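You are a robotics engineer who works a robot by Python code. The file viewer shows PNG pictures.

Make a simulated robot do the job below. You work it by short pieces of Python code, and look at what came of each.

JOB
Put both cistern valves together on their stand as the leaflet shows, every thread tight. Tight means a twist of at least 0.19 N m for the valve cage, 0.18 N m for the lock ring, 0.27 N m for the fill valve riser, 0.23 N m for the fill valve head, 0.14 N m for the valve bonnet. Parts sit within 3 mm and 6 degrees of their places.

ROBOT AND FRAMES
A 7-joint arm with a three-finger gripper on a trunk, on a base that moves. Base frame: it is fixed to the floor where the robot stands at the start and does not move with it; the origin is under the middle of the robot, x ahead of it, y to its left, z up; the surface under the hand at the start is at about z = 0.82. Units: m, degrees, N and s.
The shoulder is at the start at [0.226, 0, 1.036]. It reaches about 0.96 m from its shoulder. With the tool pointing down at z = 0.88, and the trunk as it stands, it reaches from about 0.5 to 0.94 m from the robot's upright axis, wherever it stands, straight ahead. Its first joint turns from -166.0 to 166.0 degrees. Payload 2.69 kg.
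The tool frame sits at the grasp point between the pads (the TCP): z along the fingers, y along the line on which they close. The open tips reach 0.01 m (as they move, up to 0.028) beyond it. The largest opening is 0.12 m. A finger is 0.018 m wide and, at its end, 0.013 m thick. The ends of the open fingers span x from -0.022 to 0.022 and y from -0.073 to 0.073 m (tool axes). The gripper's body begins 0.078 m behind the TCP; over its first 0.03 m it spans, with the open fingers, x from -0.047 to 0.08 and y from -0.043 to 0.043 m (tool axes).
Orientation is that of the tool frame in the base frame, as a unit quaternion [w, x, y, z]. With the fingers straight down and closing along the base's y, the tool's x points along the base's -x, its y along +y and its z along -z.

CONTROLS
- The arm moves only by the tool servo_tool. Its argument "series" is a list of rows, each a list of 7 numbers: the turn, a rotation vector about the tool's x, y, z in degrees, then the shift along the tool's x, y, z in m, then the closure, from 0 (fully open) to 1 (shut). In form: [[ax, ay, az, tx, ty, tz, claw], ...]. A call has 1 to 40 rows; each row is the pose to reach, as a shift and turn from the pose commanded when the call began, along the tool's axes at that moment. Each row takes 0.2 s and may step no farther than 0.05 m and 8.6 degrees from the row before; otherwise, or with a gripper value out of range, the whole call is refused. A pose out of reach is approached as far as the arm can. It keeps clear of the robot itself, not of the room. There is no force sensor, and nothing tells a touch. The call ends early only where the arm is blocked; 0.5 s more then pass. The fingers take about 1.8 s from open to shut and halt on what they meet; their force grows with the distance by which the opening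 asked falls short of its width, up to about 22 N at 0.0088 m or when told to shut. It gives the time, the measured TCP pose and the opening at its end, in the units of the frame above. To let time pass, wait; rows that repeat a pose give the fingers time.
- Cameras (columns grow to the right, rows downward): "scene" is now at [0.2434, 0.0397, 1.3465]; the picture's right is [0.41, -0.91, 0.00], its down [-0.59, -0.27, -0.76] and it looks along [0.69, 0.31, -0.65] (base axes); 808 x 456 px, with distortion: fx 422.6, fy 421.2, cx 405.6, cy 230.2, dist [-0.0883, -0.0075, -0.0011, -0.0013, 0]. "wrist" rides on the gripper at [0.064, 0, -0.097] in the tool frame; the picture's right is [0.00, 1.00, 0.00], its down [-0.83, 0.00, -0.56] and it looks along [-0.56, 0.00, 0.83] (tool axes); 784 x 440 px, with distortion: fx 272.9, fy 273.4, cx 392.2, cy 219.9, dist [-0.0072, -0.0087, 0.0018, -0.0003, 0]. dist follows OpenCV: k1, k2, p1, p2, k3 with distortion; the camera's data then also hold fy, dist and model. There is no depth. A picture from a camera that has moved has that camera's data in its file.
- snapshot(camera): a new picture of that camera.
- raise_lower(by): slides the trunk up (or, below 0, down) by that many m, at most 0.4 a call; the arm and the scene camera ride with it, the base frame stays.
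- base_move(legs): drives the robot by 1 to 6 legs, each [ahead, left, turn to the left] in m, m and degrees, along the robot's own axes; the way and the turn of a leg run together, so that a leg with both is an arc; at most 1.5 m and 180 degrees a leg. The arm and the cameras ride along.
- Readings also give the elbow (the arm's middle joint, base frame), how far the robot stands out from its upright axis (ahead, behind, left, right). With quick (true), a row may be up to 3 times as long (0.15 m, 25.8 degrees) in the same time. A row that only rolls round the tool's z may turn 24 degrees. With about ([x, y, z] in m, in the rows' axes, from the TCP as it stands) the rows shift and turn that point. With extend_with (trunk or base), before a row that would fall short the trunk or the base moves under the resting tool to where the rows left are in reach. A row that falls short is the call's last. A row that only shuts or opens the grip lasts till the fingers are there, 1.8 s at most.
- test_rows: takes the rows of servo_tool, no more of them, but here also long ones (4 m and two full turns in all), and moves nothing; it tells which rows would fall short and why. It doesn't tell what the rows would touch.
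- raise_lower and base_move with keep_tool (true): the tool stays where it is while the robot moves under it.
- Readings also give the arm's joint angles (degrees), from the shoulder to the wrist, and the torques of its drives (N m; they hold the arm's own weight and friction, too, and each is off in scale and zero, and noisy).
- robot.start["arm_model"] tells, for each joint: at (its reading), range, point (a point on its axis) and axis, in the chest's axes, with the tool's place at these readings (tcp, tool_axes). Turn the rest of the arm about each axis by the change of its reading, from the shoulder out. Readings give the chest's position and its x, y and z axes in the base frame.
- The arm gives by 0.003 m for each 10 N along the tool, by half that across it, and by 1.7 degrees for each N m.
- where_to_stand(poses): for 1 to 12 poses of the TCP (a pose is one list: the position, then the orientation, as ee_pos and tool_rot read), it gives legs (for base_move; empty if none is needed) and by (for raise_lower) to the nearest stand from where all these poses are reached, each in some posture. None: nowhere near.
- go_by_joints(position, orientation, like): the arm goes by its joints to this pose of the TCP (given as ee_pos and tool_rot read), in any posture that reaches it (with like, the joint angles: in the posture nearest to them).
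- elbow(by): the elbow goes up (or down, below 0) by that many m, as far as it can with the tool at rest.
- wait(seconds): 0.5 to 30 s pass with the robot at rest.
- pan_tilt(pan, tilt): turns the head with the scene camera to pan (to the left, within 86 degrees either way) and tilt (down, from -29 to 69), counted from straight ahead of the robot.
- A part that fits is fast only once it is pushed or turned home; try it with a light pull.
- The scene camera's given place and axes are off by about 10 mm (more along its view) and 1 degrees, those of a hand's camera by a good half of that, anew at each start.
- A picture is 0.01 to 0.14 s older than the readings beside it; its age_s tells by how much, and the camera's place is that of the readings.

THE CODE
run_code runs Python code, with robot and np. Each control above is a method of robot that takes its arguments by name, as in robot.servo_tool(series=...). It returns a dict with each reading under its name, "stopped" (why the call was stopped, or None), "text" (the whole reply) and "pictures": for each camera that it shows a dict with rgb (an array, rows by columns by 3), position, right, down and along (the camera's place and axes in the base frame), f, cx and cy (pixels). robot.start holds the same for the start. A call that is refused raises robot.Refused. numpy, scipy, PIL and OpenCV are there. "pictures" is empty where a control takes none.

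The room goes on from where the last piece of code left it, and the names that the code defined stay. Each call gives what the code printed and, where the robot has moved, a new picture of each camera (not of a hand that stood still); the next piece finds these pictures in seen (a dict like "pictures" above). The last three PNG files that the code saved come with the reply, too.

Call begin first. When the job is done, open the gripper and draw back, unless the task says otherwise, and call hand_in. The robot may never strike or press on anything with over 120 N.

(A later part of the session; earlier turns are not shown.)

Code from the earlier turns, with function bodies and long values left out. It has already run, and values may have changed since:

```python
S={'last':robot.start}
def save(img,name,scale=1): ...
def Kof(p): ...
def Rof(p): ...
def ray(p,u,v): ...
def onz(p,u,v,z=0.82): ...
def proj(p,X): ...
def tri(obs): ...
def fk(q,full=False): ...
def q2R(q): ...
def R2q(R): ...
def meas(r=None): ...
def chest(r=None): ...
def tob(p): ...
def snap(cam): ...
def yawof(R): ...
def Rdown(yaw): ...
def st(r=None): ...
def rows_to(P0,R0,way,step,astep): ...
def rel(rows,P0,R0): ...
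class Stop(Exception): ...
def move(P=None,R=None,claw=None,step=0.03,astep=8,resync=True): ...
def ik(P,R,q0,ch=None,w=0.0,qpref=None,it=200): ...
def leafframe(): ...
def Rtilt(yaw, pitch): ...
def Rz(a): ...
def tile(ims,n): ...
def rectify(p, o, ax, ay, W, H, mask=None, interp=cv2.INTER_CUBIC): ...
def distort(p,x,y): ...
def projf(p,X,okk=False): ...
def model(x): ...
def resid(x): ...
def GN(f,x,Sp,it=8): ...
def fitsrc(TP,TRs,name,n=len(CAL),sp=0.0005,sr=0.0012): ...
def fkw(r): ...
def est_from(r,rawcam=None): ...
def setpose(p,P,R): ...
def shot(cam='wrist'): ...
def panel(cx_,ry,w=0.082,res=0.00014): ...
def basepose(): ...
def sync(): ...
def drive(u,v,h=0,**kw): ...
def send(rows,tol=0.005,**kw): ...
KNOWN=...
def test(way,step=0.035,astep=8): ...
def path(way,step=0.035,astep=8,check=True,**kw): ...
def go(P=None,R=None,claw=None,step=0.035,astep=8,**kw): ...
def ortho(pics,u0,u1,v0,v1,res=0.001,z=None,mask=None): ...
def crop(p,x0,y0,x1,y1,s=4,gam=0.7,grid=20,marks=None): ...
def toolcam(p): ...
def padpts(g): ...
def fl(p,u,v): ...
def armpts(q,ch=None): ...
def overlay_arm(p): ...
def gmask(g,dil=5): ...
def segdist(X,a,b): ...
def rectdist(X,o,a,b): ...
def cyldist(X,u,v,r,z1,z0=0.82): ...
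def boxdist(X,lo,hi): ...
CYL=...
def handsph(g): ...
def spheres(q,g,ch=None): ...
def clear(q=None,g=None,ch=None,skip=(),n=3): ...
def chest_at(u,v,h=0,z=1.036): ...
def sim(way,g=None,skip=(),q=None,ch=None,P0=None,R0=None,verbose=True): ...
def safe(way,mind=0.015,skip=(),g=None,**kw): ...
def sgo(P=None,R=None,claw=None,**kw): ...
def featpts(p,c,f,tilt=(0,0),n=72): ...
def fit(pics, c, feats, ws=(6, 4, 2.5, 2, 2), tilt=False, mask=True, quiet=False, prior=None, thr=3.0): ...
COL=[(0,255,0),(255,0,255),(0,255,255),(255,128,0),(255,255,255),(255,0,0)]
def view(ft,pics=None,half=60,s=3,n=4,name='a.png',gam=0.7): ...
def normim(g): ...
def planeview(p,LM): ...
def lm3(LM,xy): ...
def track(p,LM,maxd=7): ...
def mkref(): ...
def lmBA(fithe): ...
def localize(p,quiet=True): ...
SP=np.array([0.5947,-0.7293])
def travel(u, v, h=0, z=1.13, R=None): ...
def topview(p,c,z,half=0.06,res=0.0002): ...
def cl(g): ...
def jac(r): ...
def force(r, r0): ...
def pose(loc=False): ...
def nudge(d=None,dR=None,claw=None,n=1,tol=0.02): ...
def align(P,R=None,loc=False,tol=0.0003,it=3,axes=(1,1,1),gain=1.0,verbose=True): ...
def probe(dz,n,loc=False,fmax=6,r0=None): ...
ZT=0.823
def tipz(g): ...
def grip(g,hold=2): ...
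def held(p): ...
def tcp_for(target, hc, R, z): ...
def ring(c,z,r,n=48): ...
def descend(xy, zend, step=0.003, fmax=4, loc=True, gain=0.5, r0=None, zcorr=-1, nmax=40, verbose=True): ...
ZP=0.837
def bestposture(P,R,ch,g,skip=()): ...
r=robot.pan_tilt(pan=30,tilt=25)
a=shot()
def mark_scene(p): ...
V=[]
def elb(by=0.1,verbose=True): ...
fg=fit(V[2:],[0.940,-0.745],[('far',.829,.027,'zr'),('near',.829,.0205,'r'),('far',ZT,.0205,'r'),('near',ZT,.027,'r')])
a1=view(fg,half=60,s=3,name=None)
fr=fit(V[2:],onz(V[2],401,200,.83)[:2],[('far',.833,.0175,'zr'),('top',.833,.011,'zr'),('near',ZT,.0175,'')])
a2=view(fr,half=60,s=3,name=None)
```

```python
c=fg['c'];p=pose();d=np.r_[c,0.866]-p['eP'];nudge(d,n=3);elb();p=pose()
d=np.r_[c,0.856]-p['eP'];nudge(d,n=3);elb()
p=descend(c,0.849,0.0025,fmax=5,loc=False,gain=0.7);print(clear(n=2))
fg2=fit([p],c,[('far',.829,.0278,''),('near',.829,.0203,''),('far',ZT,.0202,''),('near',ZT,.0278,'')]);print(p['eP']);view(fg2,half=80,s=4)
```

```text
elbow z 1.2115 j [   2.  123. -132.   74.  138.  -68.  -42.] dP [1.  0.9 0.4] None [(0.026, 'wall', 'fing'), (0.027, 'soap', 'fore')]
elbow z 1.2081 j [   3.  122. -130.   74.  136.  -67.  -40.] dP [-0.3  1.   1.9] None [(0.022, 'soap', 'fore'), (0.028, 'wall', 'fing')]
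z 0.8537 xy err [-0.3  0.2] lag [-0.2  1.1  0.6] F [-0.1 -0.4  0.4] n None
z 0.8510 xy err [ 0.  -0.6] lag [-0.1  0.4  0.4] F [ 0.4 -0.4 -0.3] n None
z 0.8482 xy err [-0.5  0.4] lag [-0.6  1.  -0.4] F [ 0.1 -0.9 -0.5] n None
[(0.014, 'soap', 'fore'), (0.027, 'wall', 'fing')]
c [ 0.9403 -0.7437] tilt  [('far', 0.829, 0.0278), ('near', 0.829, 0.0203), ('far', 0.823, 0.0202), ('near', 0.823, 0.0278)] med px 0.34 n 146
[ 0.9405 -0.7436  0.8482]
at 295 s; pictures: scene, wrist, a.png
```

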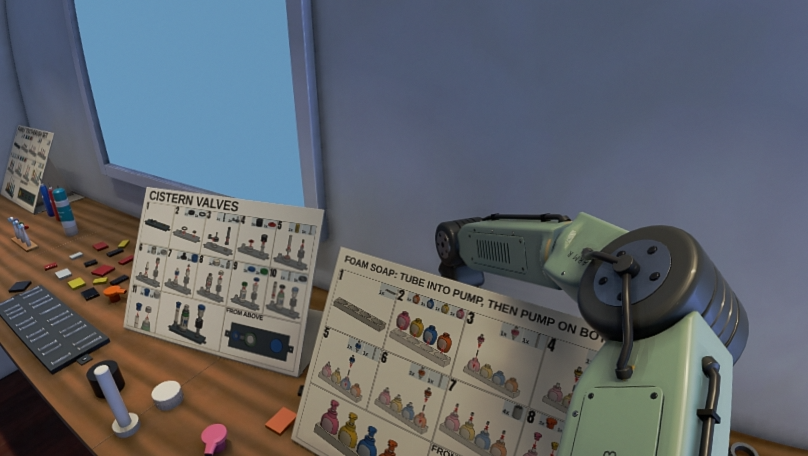

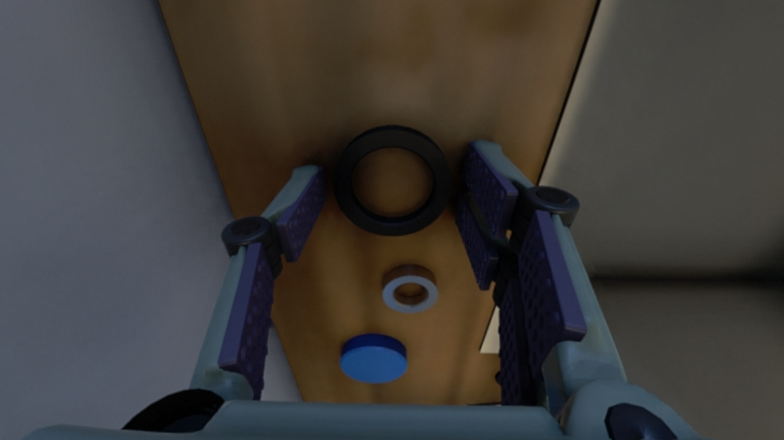

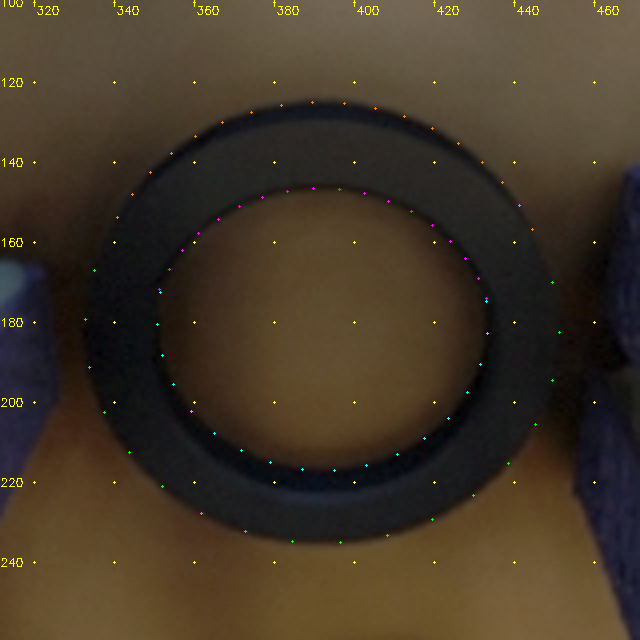

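```python
nudge([0,0,0.0006]);grip(0.046);p0_=pose()
nudge([0,0,0.02],n=4);p=pose();print(clear(n=2),np.round(S['last']['joint angles']))
zb=ZT-p0_['eP'][2];print(zb)
GF=[('far',zb+.006,.0278,''),('near',zb+.006,.0203,'r'),('far',zb,.0202,'r'),('near',zb,.0278,'')]
fh=fit([held(p)],[0,0],GF,mask=False);view(fh,half=80,s=4)
safe([([0.94,-0.745,1.14],None,None)],mind=0.01);st()
```

```text
gap 0.055
[(0.02, 'soap', 'fore'), (0.031, 'wall', 'fing')] [   8.  116. -117.   73.  124.  -75.  -36.]
-0.026912897308044692
c [ 0.0004 -0.0006] tilt  [('far', np.float64(-0.0209), 0.0278), ('near', np.float64(-0.0209), np.float64(0.02)), ('far', np.float64(-0.0269), np.float64(0.0201)), ('near', np.float64(-0.0269), 0.0278)] med px 0.11 n 148
t 300.0 P [ 0.9398 -0.7479  1.1422] yaw -89.9 zax [-0.001  0.002 -1.   ] gap 0.055 stop None
   j [-1.0, 121.8, -91.3, 40.4, 112.9, -112.9, -44.2] tau [0.86, 22.01, 6.2, -1.66, 0.4, 0.06, 0.12] base [ 0.155 -1.001] 0.2 elb [ 0.692 -0.961  1.227] trunk [-0.612, 0.001]
at 300 s; pictures: scene, wrist, a.png
```

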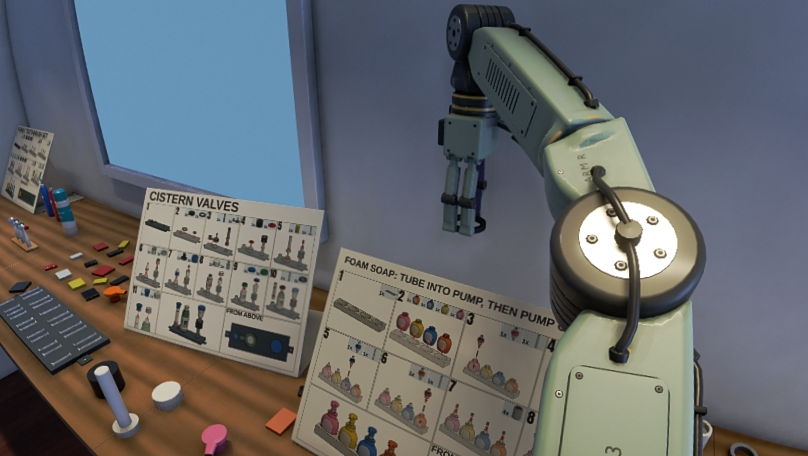

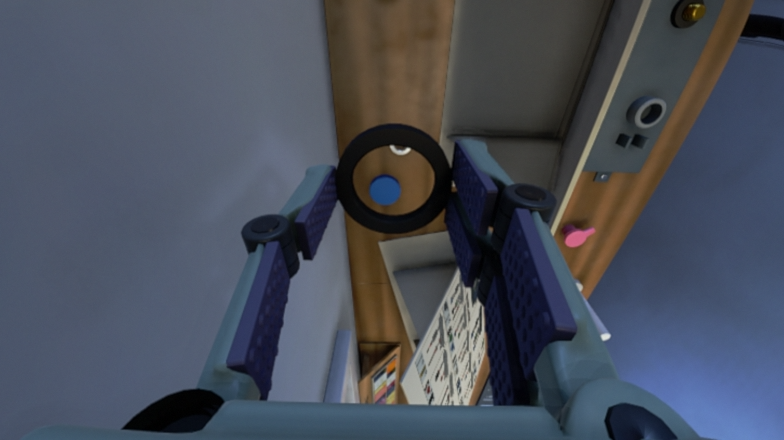

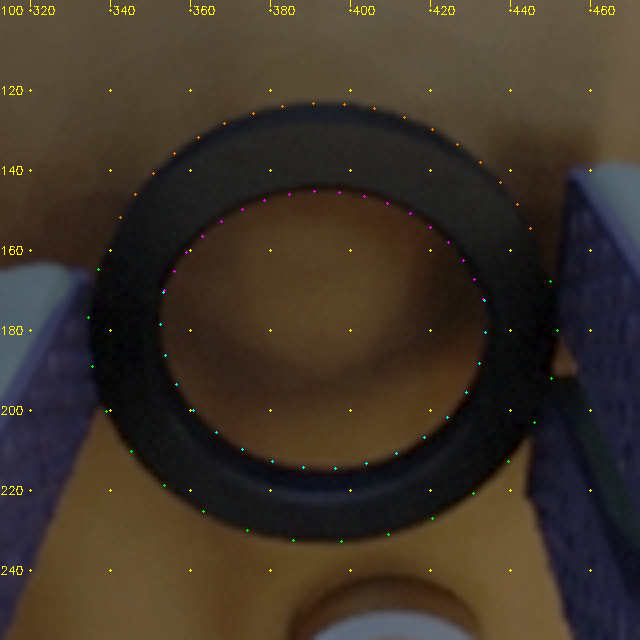

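```python
HG=fh['c'];zbG=zb
sgo([0.74,-0.86,1.14],Rdown(270));drive(0.04,-0.86)
r=robot.pan_tilt(pan=12,tilt=48);S['last']=r
Rg=Rdown(270);P=tcp_for(SP,HG,Rg,0.8545-zbG+0.008)
safe([([P[0],P[1],1.0],Rg,None),(P,None,None)])
p=align(P,Rg,loc=True,tol=0.0004,gain=0.8);st();print(clear(skip=('stand',)))
fh=fit([held(p)],HG,[f[:3]+('',) for f in [tuple(a) for a in fh['F']]],mask=False)
save(crop(p,310,100,480,250,6,0.5,marks=[(projf(p,ring(SP,.8545,.0137)),COL[0])]),'a.png')
```

```text
t 303.8 P [ 0.6284 -0.7181  1.1423] yaw -89.7 zax [-0.003  0.001 -1.   ] gap 0.055 stop None
   j [40.7, 120.8, -59.5, 100.0, 128.3, -109.8, -15.1] tau [0.71, 12.95, 8.63, -3.9, 0.26, 0.08, 0.08] base [ 0.04  -0.859] 0.2 elb [ 0.519 -1.03   1.236] trunk [-0.611, 0.002]
  align err [-2.02 -0.68  1.31] 0.35 nloc 41
  align err [-0.48 -0.4  -0.02] 0.24 nloc 41
  align err [ 0.62 -0.36 -0.  ] 0.43 nloc 42
  align err [-0.62  0.89 -0.9 ] 0.30 nloc 42
t 309.4 P [ 0.5961 -0.7288  0.891 ] yaw -89.7 zax [-0.001  0.002 -1.   ] gap 0.055 stop None
   j [46.5, 104.7, -80.2, 130.7, 107.5, -87.5, -4.9] tau [0.5, 12.19, 9.66, -2.08, 0.41, 0.11, 0.03] base [ 0.04  -0.859] 0.2 elb [ 0.535 -1.083  1.131] trunk [-0.611, 0.002]
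[(0.057, 'soap', 'fing'), (0.075, 'riser', 'upper'), (0.085, 'rib0', 'hand')]
c [ 0.0005 -0.0007] tilt  [('far', np.float64(-0.0209), 0.0278), ('near', np.float64(-0.0209), np.float64(0.02)), ('far', np.float64(-0.0269), np.float64(0.0201)), ('near', np.float64(-0.0269), 0.0278)] med px 0.21 n 136
at 309 s; pictures: scene, wrist, a.png
```

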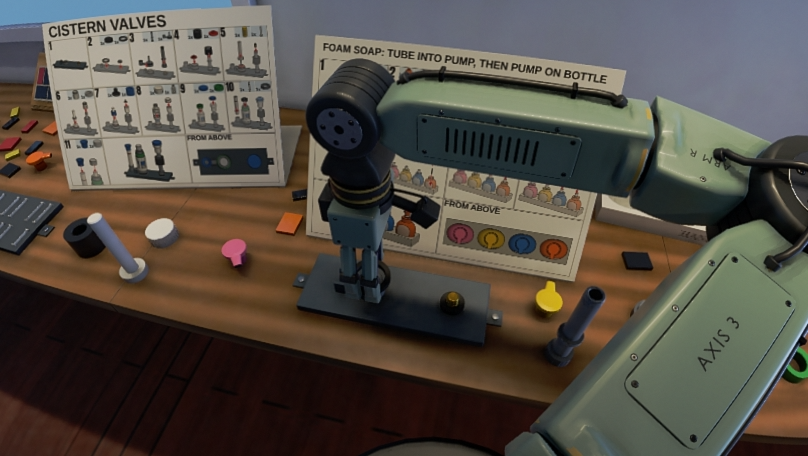

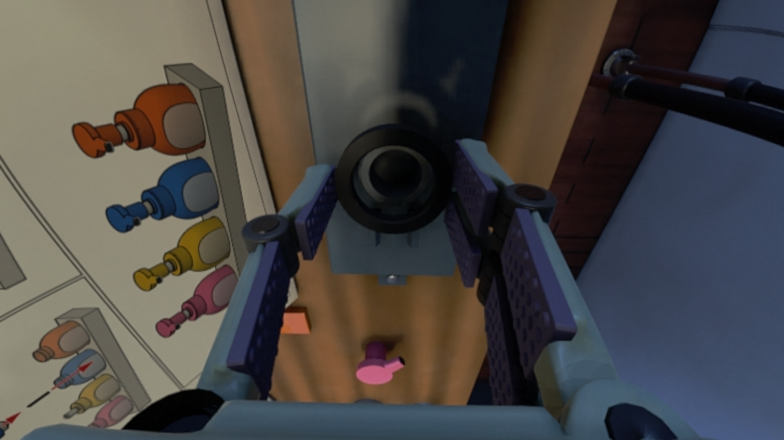

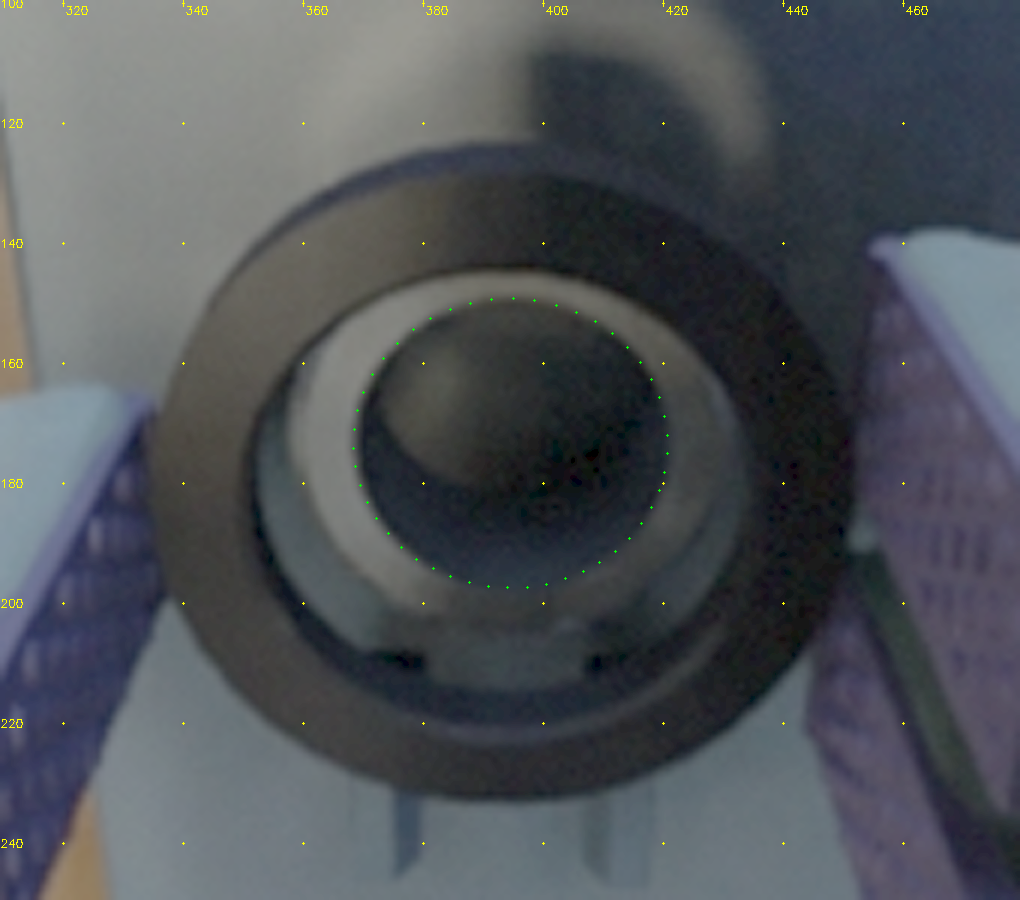

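```python
p=descend(P[:2],ZP-zbG+0.002,0.0025,fmax=5,gain=0.4)
if p['eP'][2]<ZP-zbG+0.004: p=descend(P[:2],ZP-zbG-0.003,0.001,fmax=3,gain=0.2,nmax=6)
print(ZP-zbG)
save(crop(p,310,100,480,250,6,0.5,marks=[(projf(p,ring(SP,.8545,.0137)),COL[0])]),'a.png')
```

```text
z 0.8872 xy err [-0.3 -1. ] lag [ 1.5 -0.2 -0.7] F [-0.2  0.2  0.6] n 42
z 0.8852 xy err [-0.2 -0.9] lag [ 1.4 -0.5 -0.2] F [-0.1  0.2  1.4] n 43
z 0.8820 xy err [-0.4  0.3] lag [ 1.1  0.3 -0.9] F [-0.1  0.2  0.8] n 42
z 0.8800 xy err [-0.2 -0.9] lag [ 1.2 -0.8 -0.5] F [0.  0.2 0.3] n 40
z 0.8778 xy err [-0.6  0.2] lag [ 0.7  0.  -0.1] F [0.2 0.  0.7] n 38
z 0.8753 xy err [0.1 0.3] lag [ 1.2  0.1 -0.2] F [-0.1  0.2  1.1] n 37
z 0.8729 xy err [ 0.5 -0.8] lag [ 1.6 -0.8  0. ] F [0.  0.2 0.8] n 37
z 0.8701 xy err [0.2 0.3] lag [ 1.5 -0.  -0.3] F [-0.2 -0.6  1.1] n 37
z 0.8670 xy err [0.2 0.2] lag [ 1.6  0.  -1. ] F [-0.1 -0.2  0.9] n 37
z 0.8660 xy err [ 0.7 -0.4] lag [ 2.2 -0.5 -0.9] F [-1.7  0.9  0.3] n 36
z 0.8648 xy err [-0.1 -0.7] lag [ 1.6 -0.9 -1.1] F [ 1.8 -0.7  0.9] n 35
z 0.8639 xy err [-0.2 -0.8] lag [ 1.4 -1.1 -1. ] F [ 1.9 -0.9  1. ] n 35
z 0.8634 xy err [-0.4 -0. ] lag [ 1.1 -0.5 -0.5] F [ 1.8 -1.7  3.5] n 35
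contact
0.8639128973080447
at 316 s; pictures: scene, wrist, a.png
```

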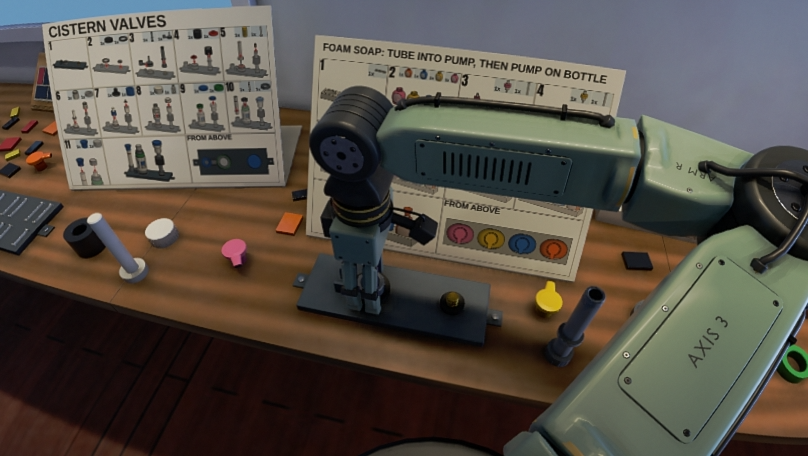

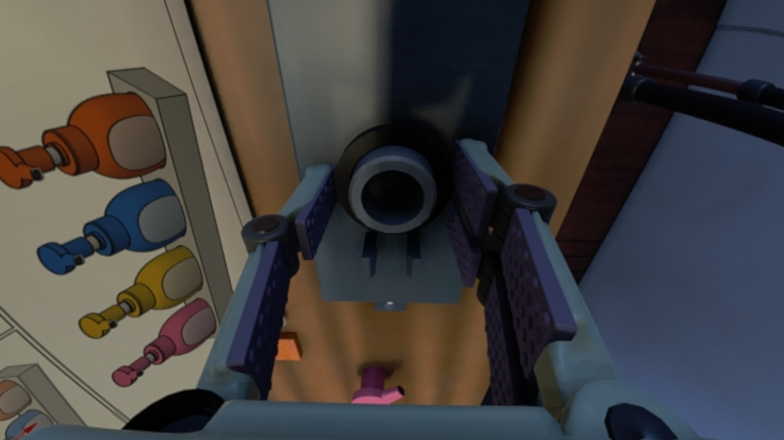

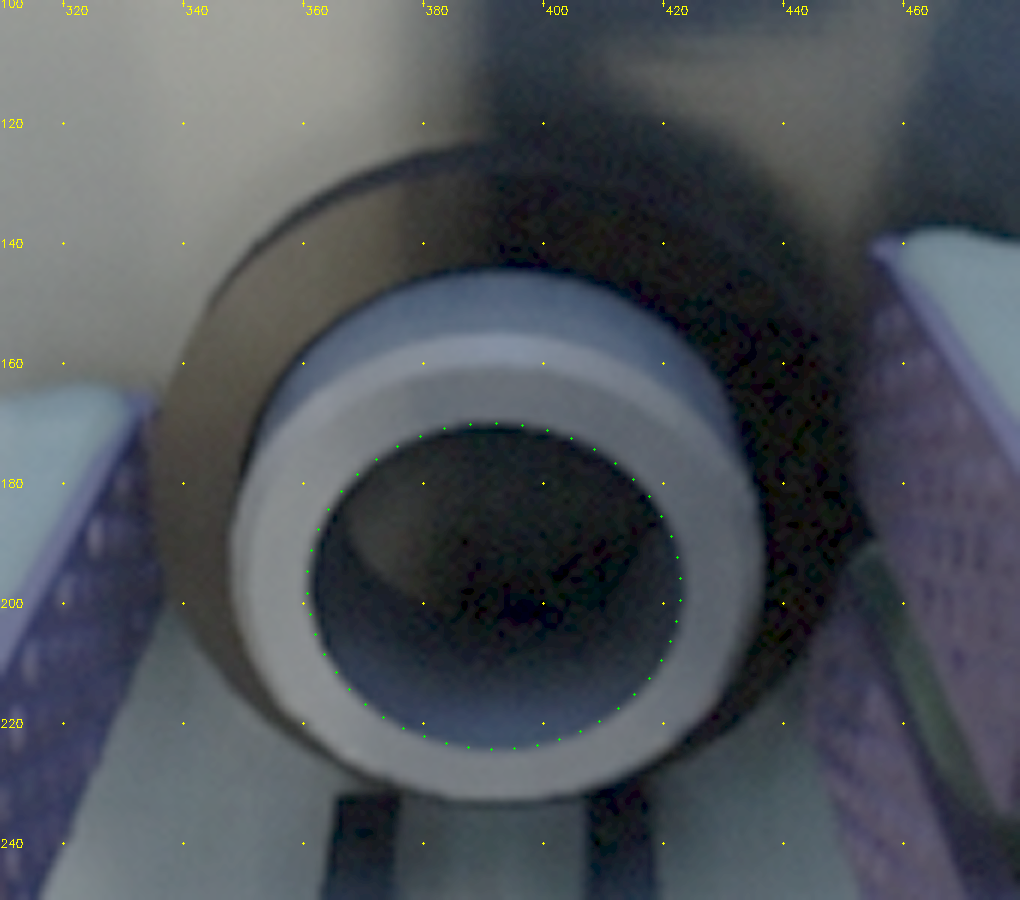

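```python
nudge([0,0,0.001]);grip(0.066);nudge([0,0,0.04],n=4);pa=pose(True)
sgo([0.63,-0.69,0.905],Rdown(180),0.3,skip=('stand',));pb=pose(True)
sgo([0.596,-0.69,0.905],Rdown(180));pc=pose(True)
FK_=[pa,pb,pc]
save(np.hstack([crop(a,310,20,480,250,3,0.6) for a in FK_]),'a.png')
travel(0.05,-1.22,R=Rdown(180))
sgo([0.64,-1.135,1.0],Rdown(180),0.25);V=[shot()]
sgo([0.633,-1.125,0.94],Rdown(180));V.append(shot());st()
```

```text
gap 0.0665
t 329.5 P [ 0.6309 -1.1326  1.1303] yaw -179.9 zax [ 0.  0. -1.] gap 0.0844 stop None
   j [44.8, 114.2, -54.4, 105.5, 126.0, -113.6, 76.8] tau [0.47, 13.61, 8.36, -3.74, 0.41, 0.05, 0.08] base [ 0.052 -1.241] 0.5 elb [ 0.532 -1.438  1.203] trunk [-0.612, 0.001]
t 332.1 P [ 0.6307 -1.125   0.9394] yaw 180.0 zax [-0.005 -0.002 -1.   ] gap 0.0899 stop None
   j [47.3, 101.5, -72.6, 124.9, 109.7, -97.5, 81.1] tau [1.03, 14.14, 9.89, -2.05, 0.48, 0.09, 0.03] base [ 0.052 -1.242] 0.5 elb [ 0.547 -1.472  1.118] trunk [-0.612, 0.001]
at 332 s; pictures: scene, wrist, a.png
```

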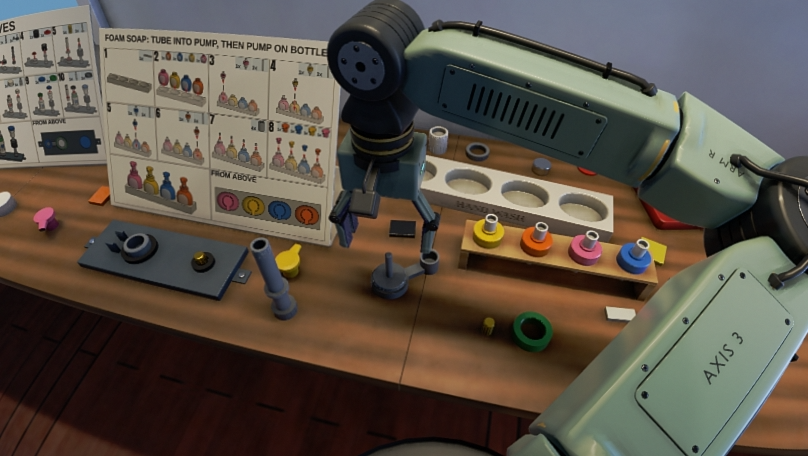

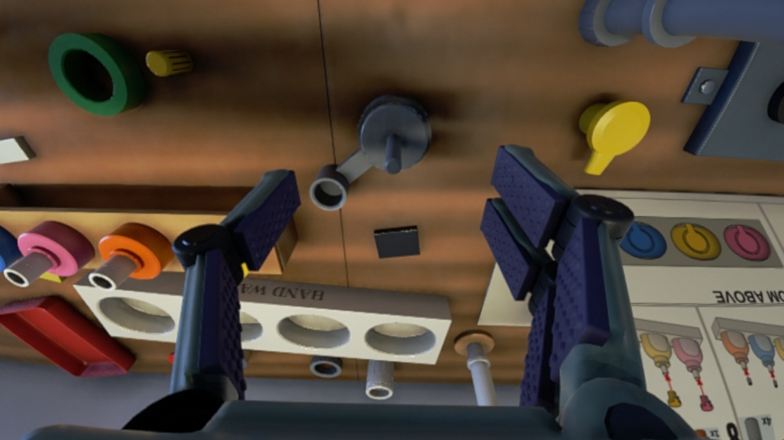

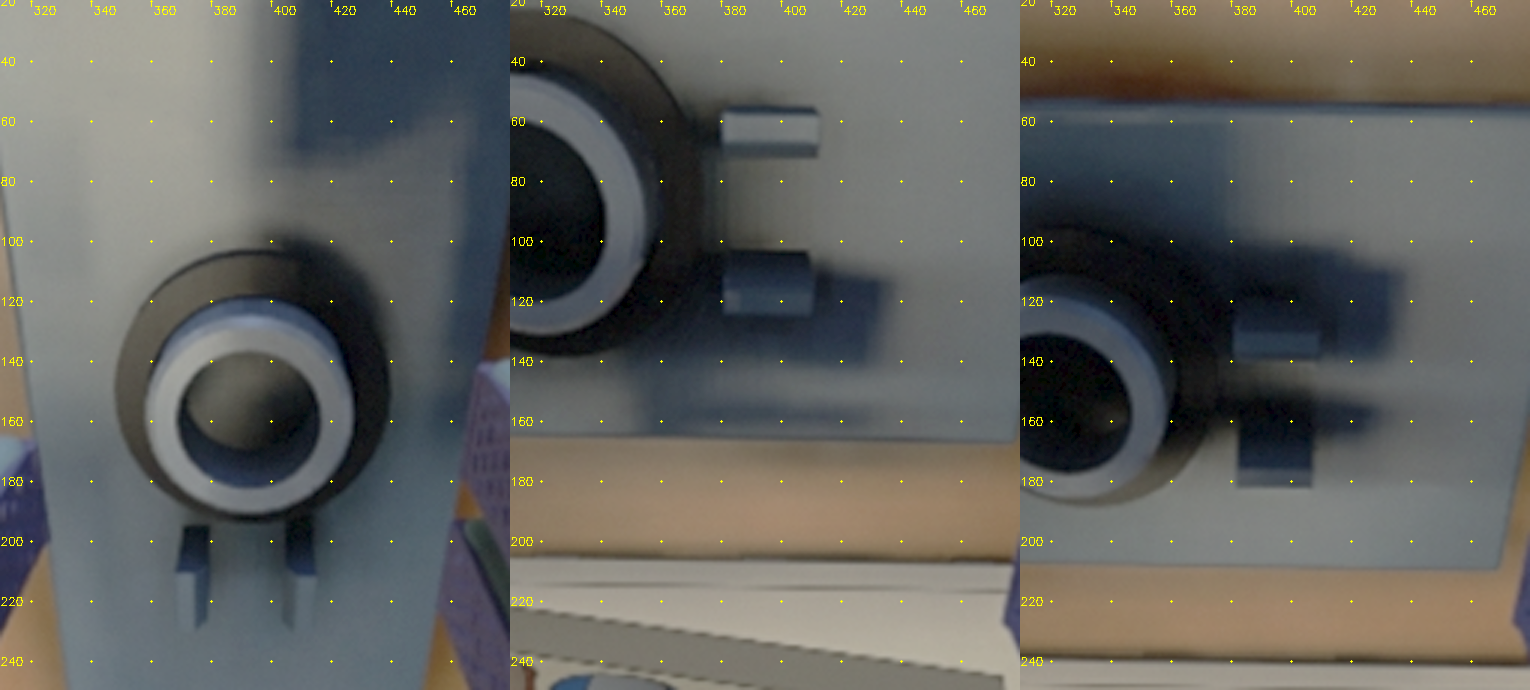

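```python
print('fork near post inner top',tri([(pb,380.5,67),(pc,381,138.5),(pa,406,211)]),tri([(pb,412,67),(pc,409,138.5)]))
print('fork far post inner top',tri([(pb,381,115),(pc,382,175),(pa,375.5,210.5)]),tri([(pb,410,115),(pc,407,175)]))
for P,y in (([0.633,-1.135,0.93],235),([0.645,-1.14,0.93],150),([0.633,-1.125,0.93],128)):
    sgo(P,Rdown(y),skip=('base',));V.append(shot())
save(tile([crop(a,290,70,490,280,2.5,0.6) for a in V[1:]],2),'a.png')
save(crop(shot('scene'),230,220,460,340,5,0.6),'b.png')
```

```text
fork near post inner top (array([ 0.5848, -0.6962,  0.8553]), [array([0.2, 2. ]), array([ 0.1, -0.1]), array([ 1.2, -0.2])]) (array([ 0.5836, -0.6816,  0.8588]), [array([0.4, 0. ]), array([-0.3, -0. ])])
fork far post inner top (array([ 0.6052, -0.6963,  0.8563]), [array([ 0.2, -0.1]), array([-0.5, -0.7]), array([-0.7,  0.4])]) (array([ 0.6049, -0.6817,  0.8576]), [array([0.1, 0. ]), array([-0.1, -0. ])])
at 338 s; pictures: scene, wrist, a.png, b.png
```

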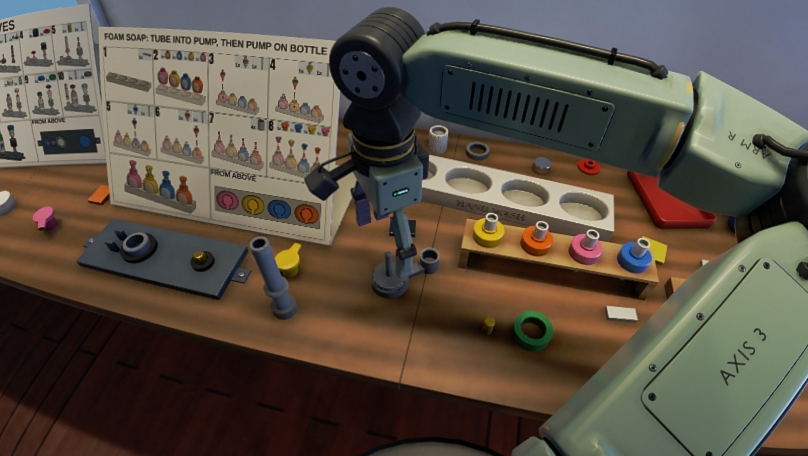

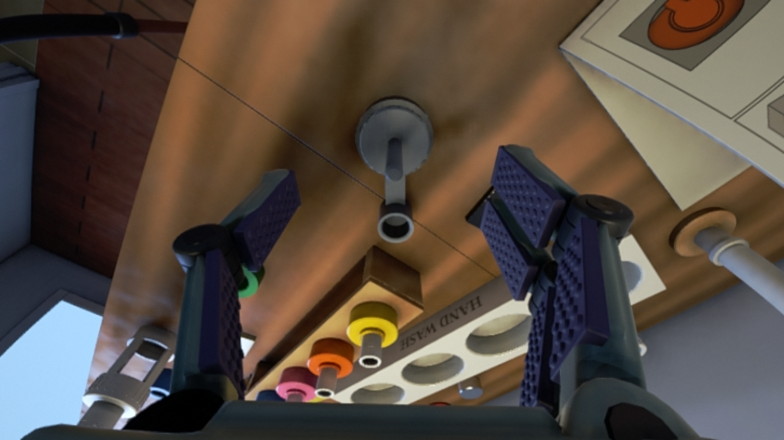

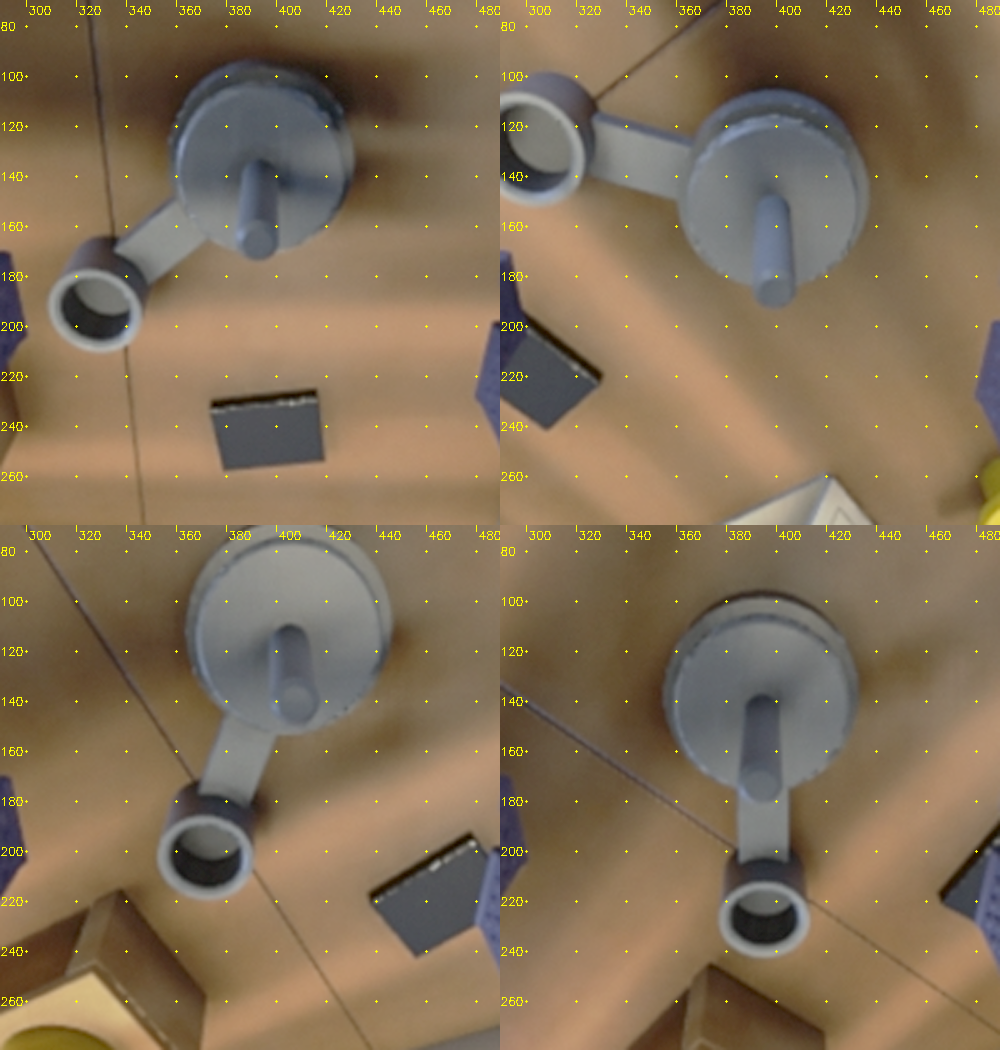

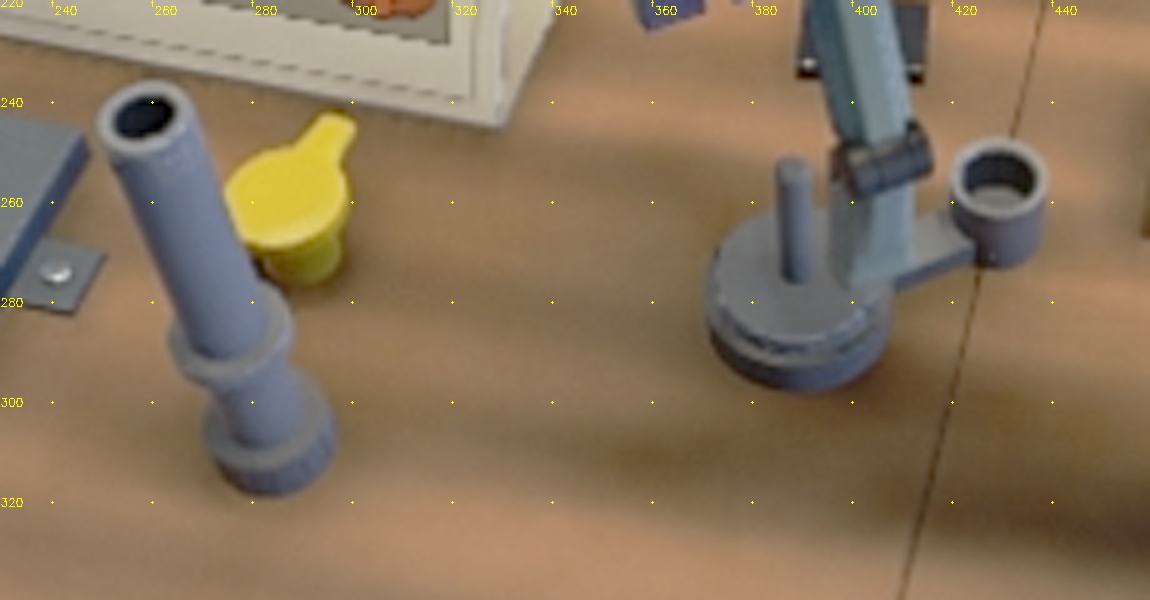

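```python
W_=V[1:]
pin=tri([(W_[0],393,166),(W_[1],399.5,185.5),(W_[2],408,141),(W_[3],394.5,173)]);print(pin)
soc=tri([(W_[0],328,194),(W_[1],303,129),(W_[2],372,202),(W_[3],395.5,227.5)]);print(soc)
fb=fit(W_,pin[0][:2],[('top',.846,.025,'zr'),('top',pin[0][2],.0045,'zr'),('near',ZT,.028,'r')],ws=(4,3,2,2));a1=view(fb,half=55,s=3,name=None)
fk_=fit(W_,soc[0][:2],[('top',soc[0][2],.014,'zr'),('top',soc[0][2],.0107,'zr')],ws=(3,2,2));a2=view(fk_,half=33,s=5,name=None)
save(np.vstack([a1,a2]),'a.png')
d=fk_['c']-fb['c'];print(np.linalg.norm(d),np.degrees(np.arctan2(d[1],d[0])))
print('arm edges',[onz(W_[3],u,v,.838) for u,v in((384.5,185),(405,185))])
```

```text
(array([ 0.6326, -1.1251,  0.8902]), [array([-0.8,  0.7]), array([-0.8,  1.1]), array([-0.6, -0.6]), array([-0.5, -1.5])])
(array([ 0.6732, -1.1757,  0.8493]), [array([-0.4, -0.2]), array([-1.4,  1.8]), array([-0.5,  0. ]), array([-0.7, -1.3])])
c [ 0.6326 -1.1252] tilt  [('top', np.float64(0.8422), np.float64(0.0242)), ('top', np.float64(0.8888), np.float64(0.005)), ('near', 0.823, np.float64(0.0265))] med px 0.52 n 664
c [ 0.674  -1.1761] tilt  [('top', np.float64(0.8494), np.float64(0.0145)), ('top', np.float64(0.8475), np.float64(0.0111))] med px 0.38 n 581
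0.0656000932186814 -50.90509923447355
arm edges [array([ 0.6481, -1.1568,  0.838 ]), array([ 0.6603, -1.147 ,  0.838 ])]
at 338 s; pictures: a.png
```

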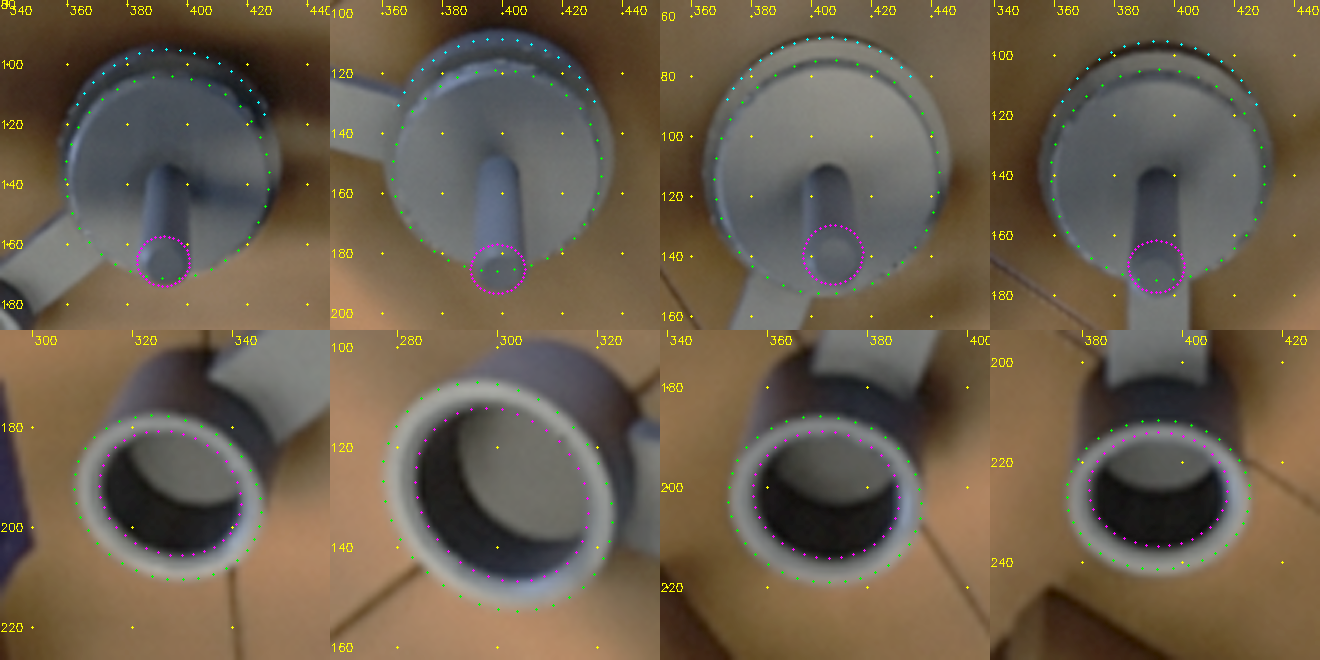

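```python
c=fb['c'];Rb=Rdown(129.1)
sgo([c[0],c[1],0.875],Rb,cl(0.068),skip=('base',));p=align([c[0],c[1],0.872],Rb,tol=0.0006,it=1)
p=descend(c,0.851,0.005,fmax=5,loc=False,gain=0.6)
grip(0.044);p0_=pose();zbB=ZT-p0_['eP'][2];print(p0_['eP'],zbB)
nudge([0,0,0.03],n=4);p=pose();st()
def hfit(p,c,F,**kw): return fit([held(p)] if isinstance(p,dict) else [held(a) for a in p],c,F,mask=kw.pop('mask',False),**kw)
h1=hfit(p,[0,0],[('top',zbB+.0665,.0042,'r')],ws=(4,3,2));h2=hfit(p,[-.065,0],[('top',zbB+.026,.0145,'r'),('top',zbB+.026,.0111,'r')],ws=(4,3,2));h3=hfit(p,[0,0],[('near',zbB,.027,'r'),('far',zbB+.021,.0243,'r')],ws=(4,3,2))
save(np.hstack([view(h,half=75,s=3,name=None) for h in (h1,h2,h3)]),'a.png')
```

```text
align err [ 0.82 -1.31 -4.08] 0.20 nloc None
  align err [0.53 1.53 0.07] 0.23 nloc None
z 0.8663 xy err [-0.6 -0.3] lag [-1.7  0.1  0.3] F [-0.1  0.1  1.7] n None
z 0.8605 xy err [-0.3 -1.1] lag [-1.7 -0.9 -0.4] F [-0.1  0.1 -0. ] n None
z 0.8551 xy err [1.1 0.4] lag [-0.6 -0.1 -0.9] F [ 0.3  0.5 -1.2] n None
z 0.8516 xy err [-0.  -0.8] lag [-1.  -1.  -0.3] F [ 0.1  0.  -0.2] n None
z 0.8504 xy err [-0.2  0.7] lag [-1.2 -0.1 -0.8] F [0.  0.2 0.5] n None
gap 0.0543
[ 0.6322 -1.1251  0.85  ] -0.02698123422244325
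t 345.0 P [ 0.6337 -1.1254  0.8812] yaw 129.1 zax [-0.001  0.001 -1.   ] gap 0.0543 stop None
   j [48.8, 104.3, -83.0, 127.9, 105.6, -86.6, 131.0] tau [0.22, 12.93, 9.5, -1.69, 0.29, 0.15, 0.11] base [ 0.052 -1.242] 0.5 elb [ 0.536 -1.472  1.129] trunk [-0.612, 0.001]
c [-0.0018 -0.0007] tilt  [('top', np.float64(0.0395), np.float64(0.005))] med px 0.28 n 73
c [-0.0667 -0.0005] tilt  [('top', np.float64(-0.001), np.float64(0.0147)), ('top', np.float64(-0.001), np.float64(0.0108))] med px 0.29 n 142
c [-0.0009 -0.0008] tilt  [('near', np.float64(-0.027), np.float64(0.0273)), ('far', np.float64(-0.006), np.float64(0.0228))] med px 0.11 n 72
at 345 s; pictures: scene, wrist, a.png
```

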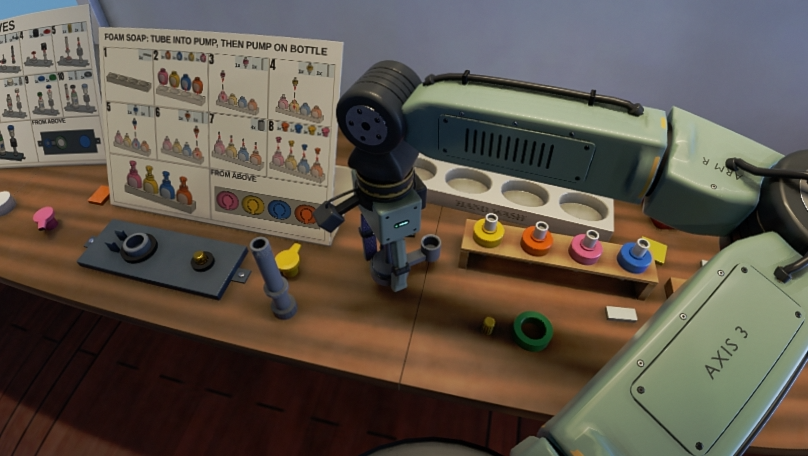

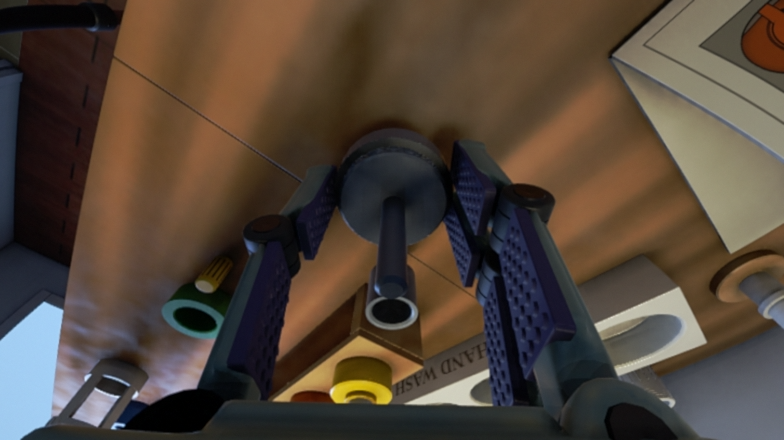

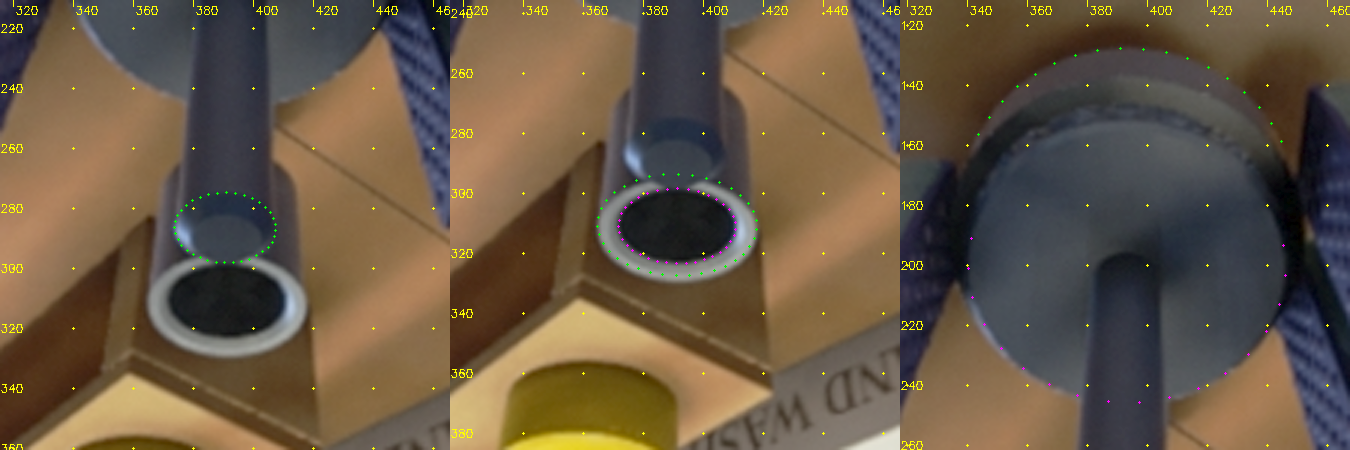

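```python
del CYL['base']
HB=np.array([-0.0006,-0.0007])
safe([([0.633,-1.125,1.1],None,None),([0.63,-1.125,1.12],Rdown(200),None),([0.63,-1.125,1.13],Rdown(270),None)])
drive(0.04,-0.86)
Rg=Rdown(270);P=tcp_for(SP,HB,Rg,0.857-zbB+0.007)
safe([([P[0],P[1],1.0],Rg,None),(P,None,None)])
p=align(P,Rg,loc=True,tol=0.0005,gain=0.7);st();print(clear(skip=('stand',)))
h2=hfit(p,[-.0667,-.0005],[('top',zbB+.026,.0147,''),('top',zbB+.026,.0108,'')],ws=(4,3,2))
save(crop(p,310,100,480,340,4,0.5),'a.png')
```

```text
t 354.0 P [ 0.6201 -0.7526  1.1291] yaw -90.3 zax [-0.002 -0.001 -1.   ] gap 0.0543 stop None
   j [41.9, 112.4, -53.6, 105.2, 124.7, -115.5, -10.8] tau [0.08, 14.23, 8.35, -3.19, 0.36, -0.06, 0.08] base [ 0.047 -0.861] 0.0 elb [ 0.531 -1.059  1.192] trunk [-0.612, 0.001]
  align err [1.36 0.88 0.38] 0.26 nloc 42
  align err [ 0.06  0.02 -0.26] 0.42 nloc 43
  align err [-0.09 -0.59  0.49] 0.37 nloc 41
  align err [-0.29  0.58 -0.33] 0.43 nloc 42
t 357.9 P [ 0.5961 -0.7302  0.892 ] yaw -89.9 zax [ 0.004 -0.    -1.   ] gap 0.0543 stop None
   j [45.1, 100.1, -78.4, 131.1, 104.9, -91.9, -2.8] tau [0.99, 12.58, 9.14, -1.71, 0.27, 0.04, 0.02] base [ 0.047 -0.861] 0.0 elb [ 0.544 -1.086  1.106] trunk [-0.612, 0.001]
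[(0.057, 'riser', 'upper'), (0.058, 'soap', 'fing'), (0.085, 'rib0', 'hand')]
c [-0.0667 -0.0005] tilt  [('top', np.float64(-0.001), 0.0147), ('top', np.float64(-0.001), 0.0108)] med px 0.28 n 140
at 358 s; pictures: scene, wrist, a.png
```

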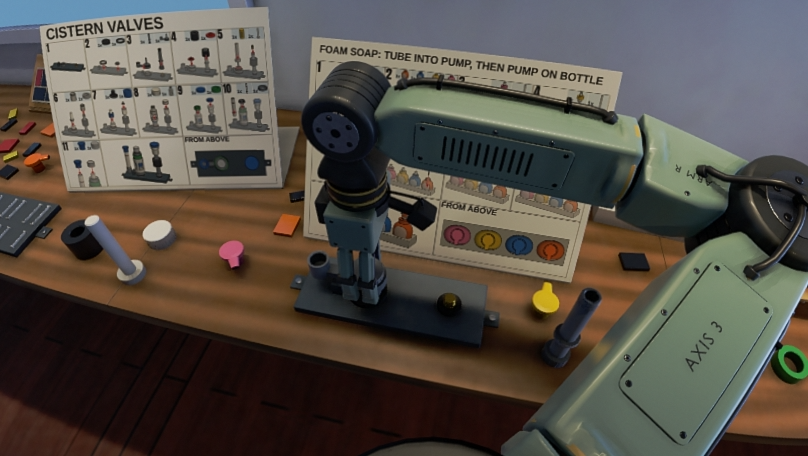

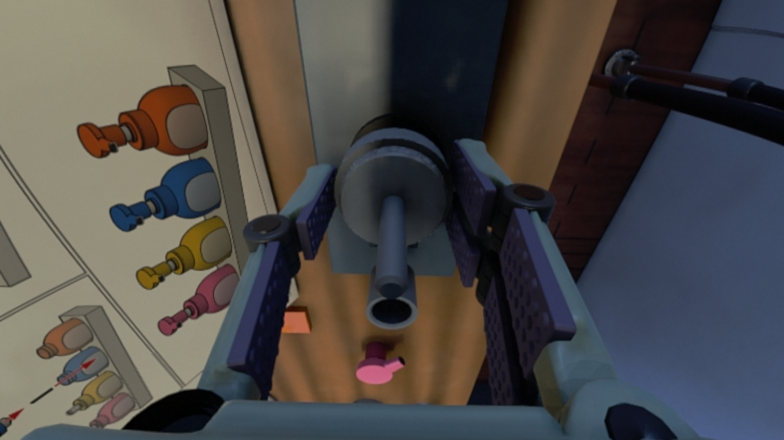

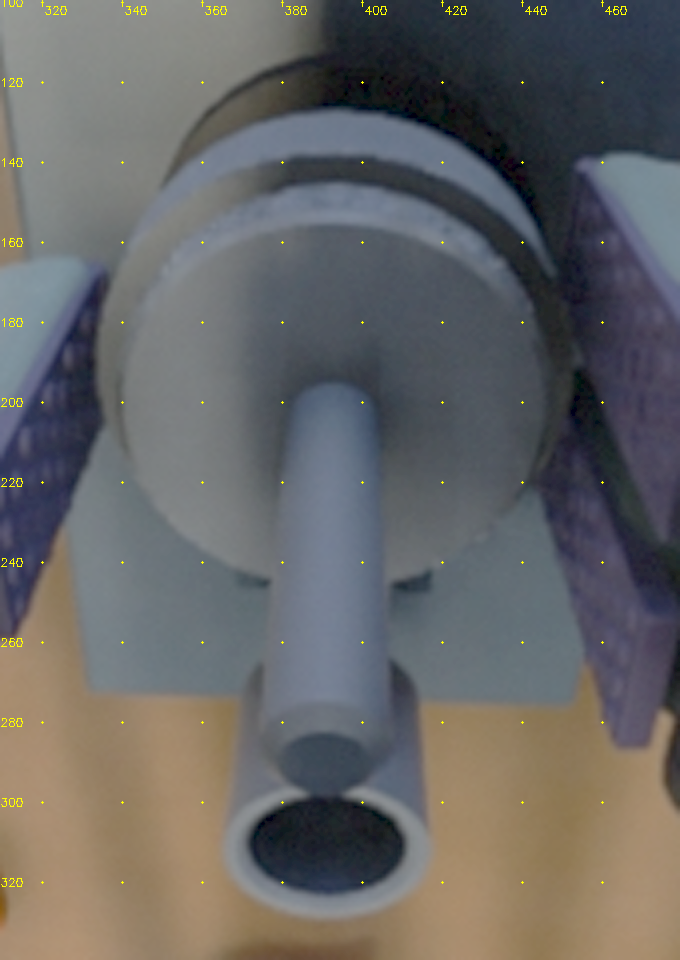

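```python
R0_=S['last']
p=descend(P[:2],0.866,0.002,fmax=5,gain=0.4,zcorr=0.881,nmax=16)
save(crop(p,310,100,480,340,4,0.5),'a.png')
```

```text
z 0.8887 xy err [ 0.6 -0.6] lag [-0.2 -1.1 -0.7] F [ 0.6 -0.3 -0.6] n 41
z 0.8877 xy err [-0.4 -0.9] lag [-1.  -1.6  0.3] F [ 0.6 -0.3 -0.9] n 42
z 0.8846 xy err [0.2 0.4] lag [-0.6 -0.7 -0.8] F [ 1.  -0.  -0.7] n 43
z 0.8826 xy err [ 0.  -0.3] lag [-0.7 -1.2 -0.8] F [ 0.5 -0.2 -0.9] n 41
z 0.8802 xy err [-0.1 -0.3] lag [-0.7 -1.3 -1.2] F [ 0.5 -0.4 -1.3] n 41
z 0.8787 xy err [-0.1 -0.3] lag [-0.8 -1.3 -0.7] F [ 0.5 -0.4 -1. ] n 40
z 0.8771 xy err [-0.1 -0.4] lag [-0.7 -1.4 -0.3] F [ 0.5 -0.3 -1.2] n 38
z 0.8749 xy err [ 0.  -0.3] lag [-0.6 -1.3 -0.5] F [ 0.5 -0.3 -1. ] n 37
z 0.8738 xy err [ 0.1 -0.3] lag [-0.6 -1.4  0.4] F [ 0.5 -0.3 -0.4] n 38
z 0.8718 xy err [-0.2 -0.1] lag [-0.9 -1.2  0.4] F [ 0.4 -2.7 -0.6] n 37
z 0.8715 xy err [-0.2 -0.9] lag [-0.9 -2.   2.1] F [ 0.6 -2.5  3.8] n 37
z 0.8715 xy err [-0.2 -0.9] lag [-0.9 -1.9  4.1] F [-1.8 -4.3 13.6] n 38
contact
at 364 s; pictures: scene, wrist, a.png
```

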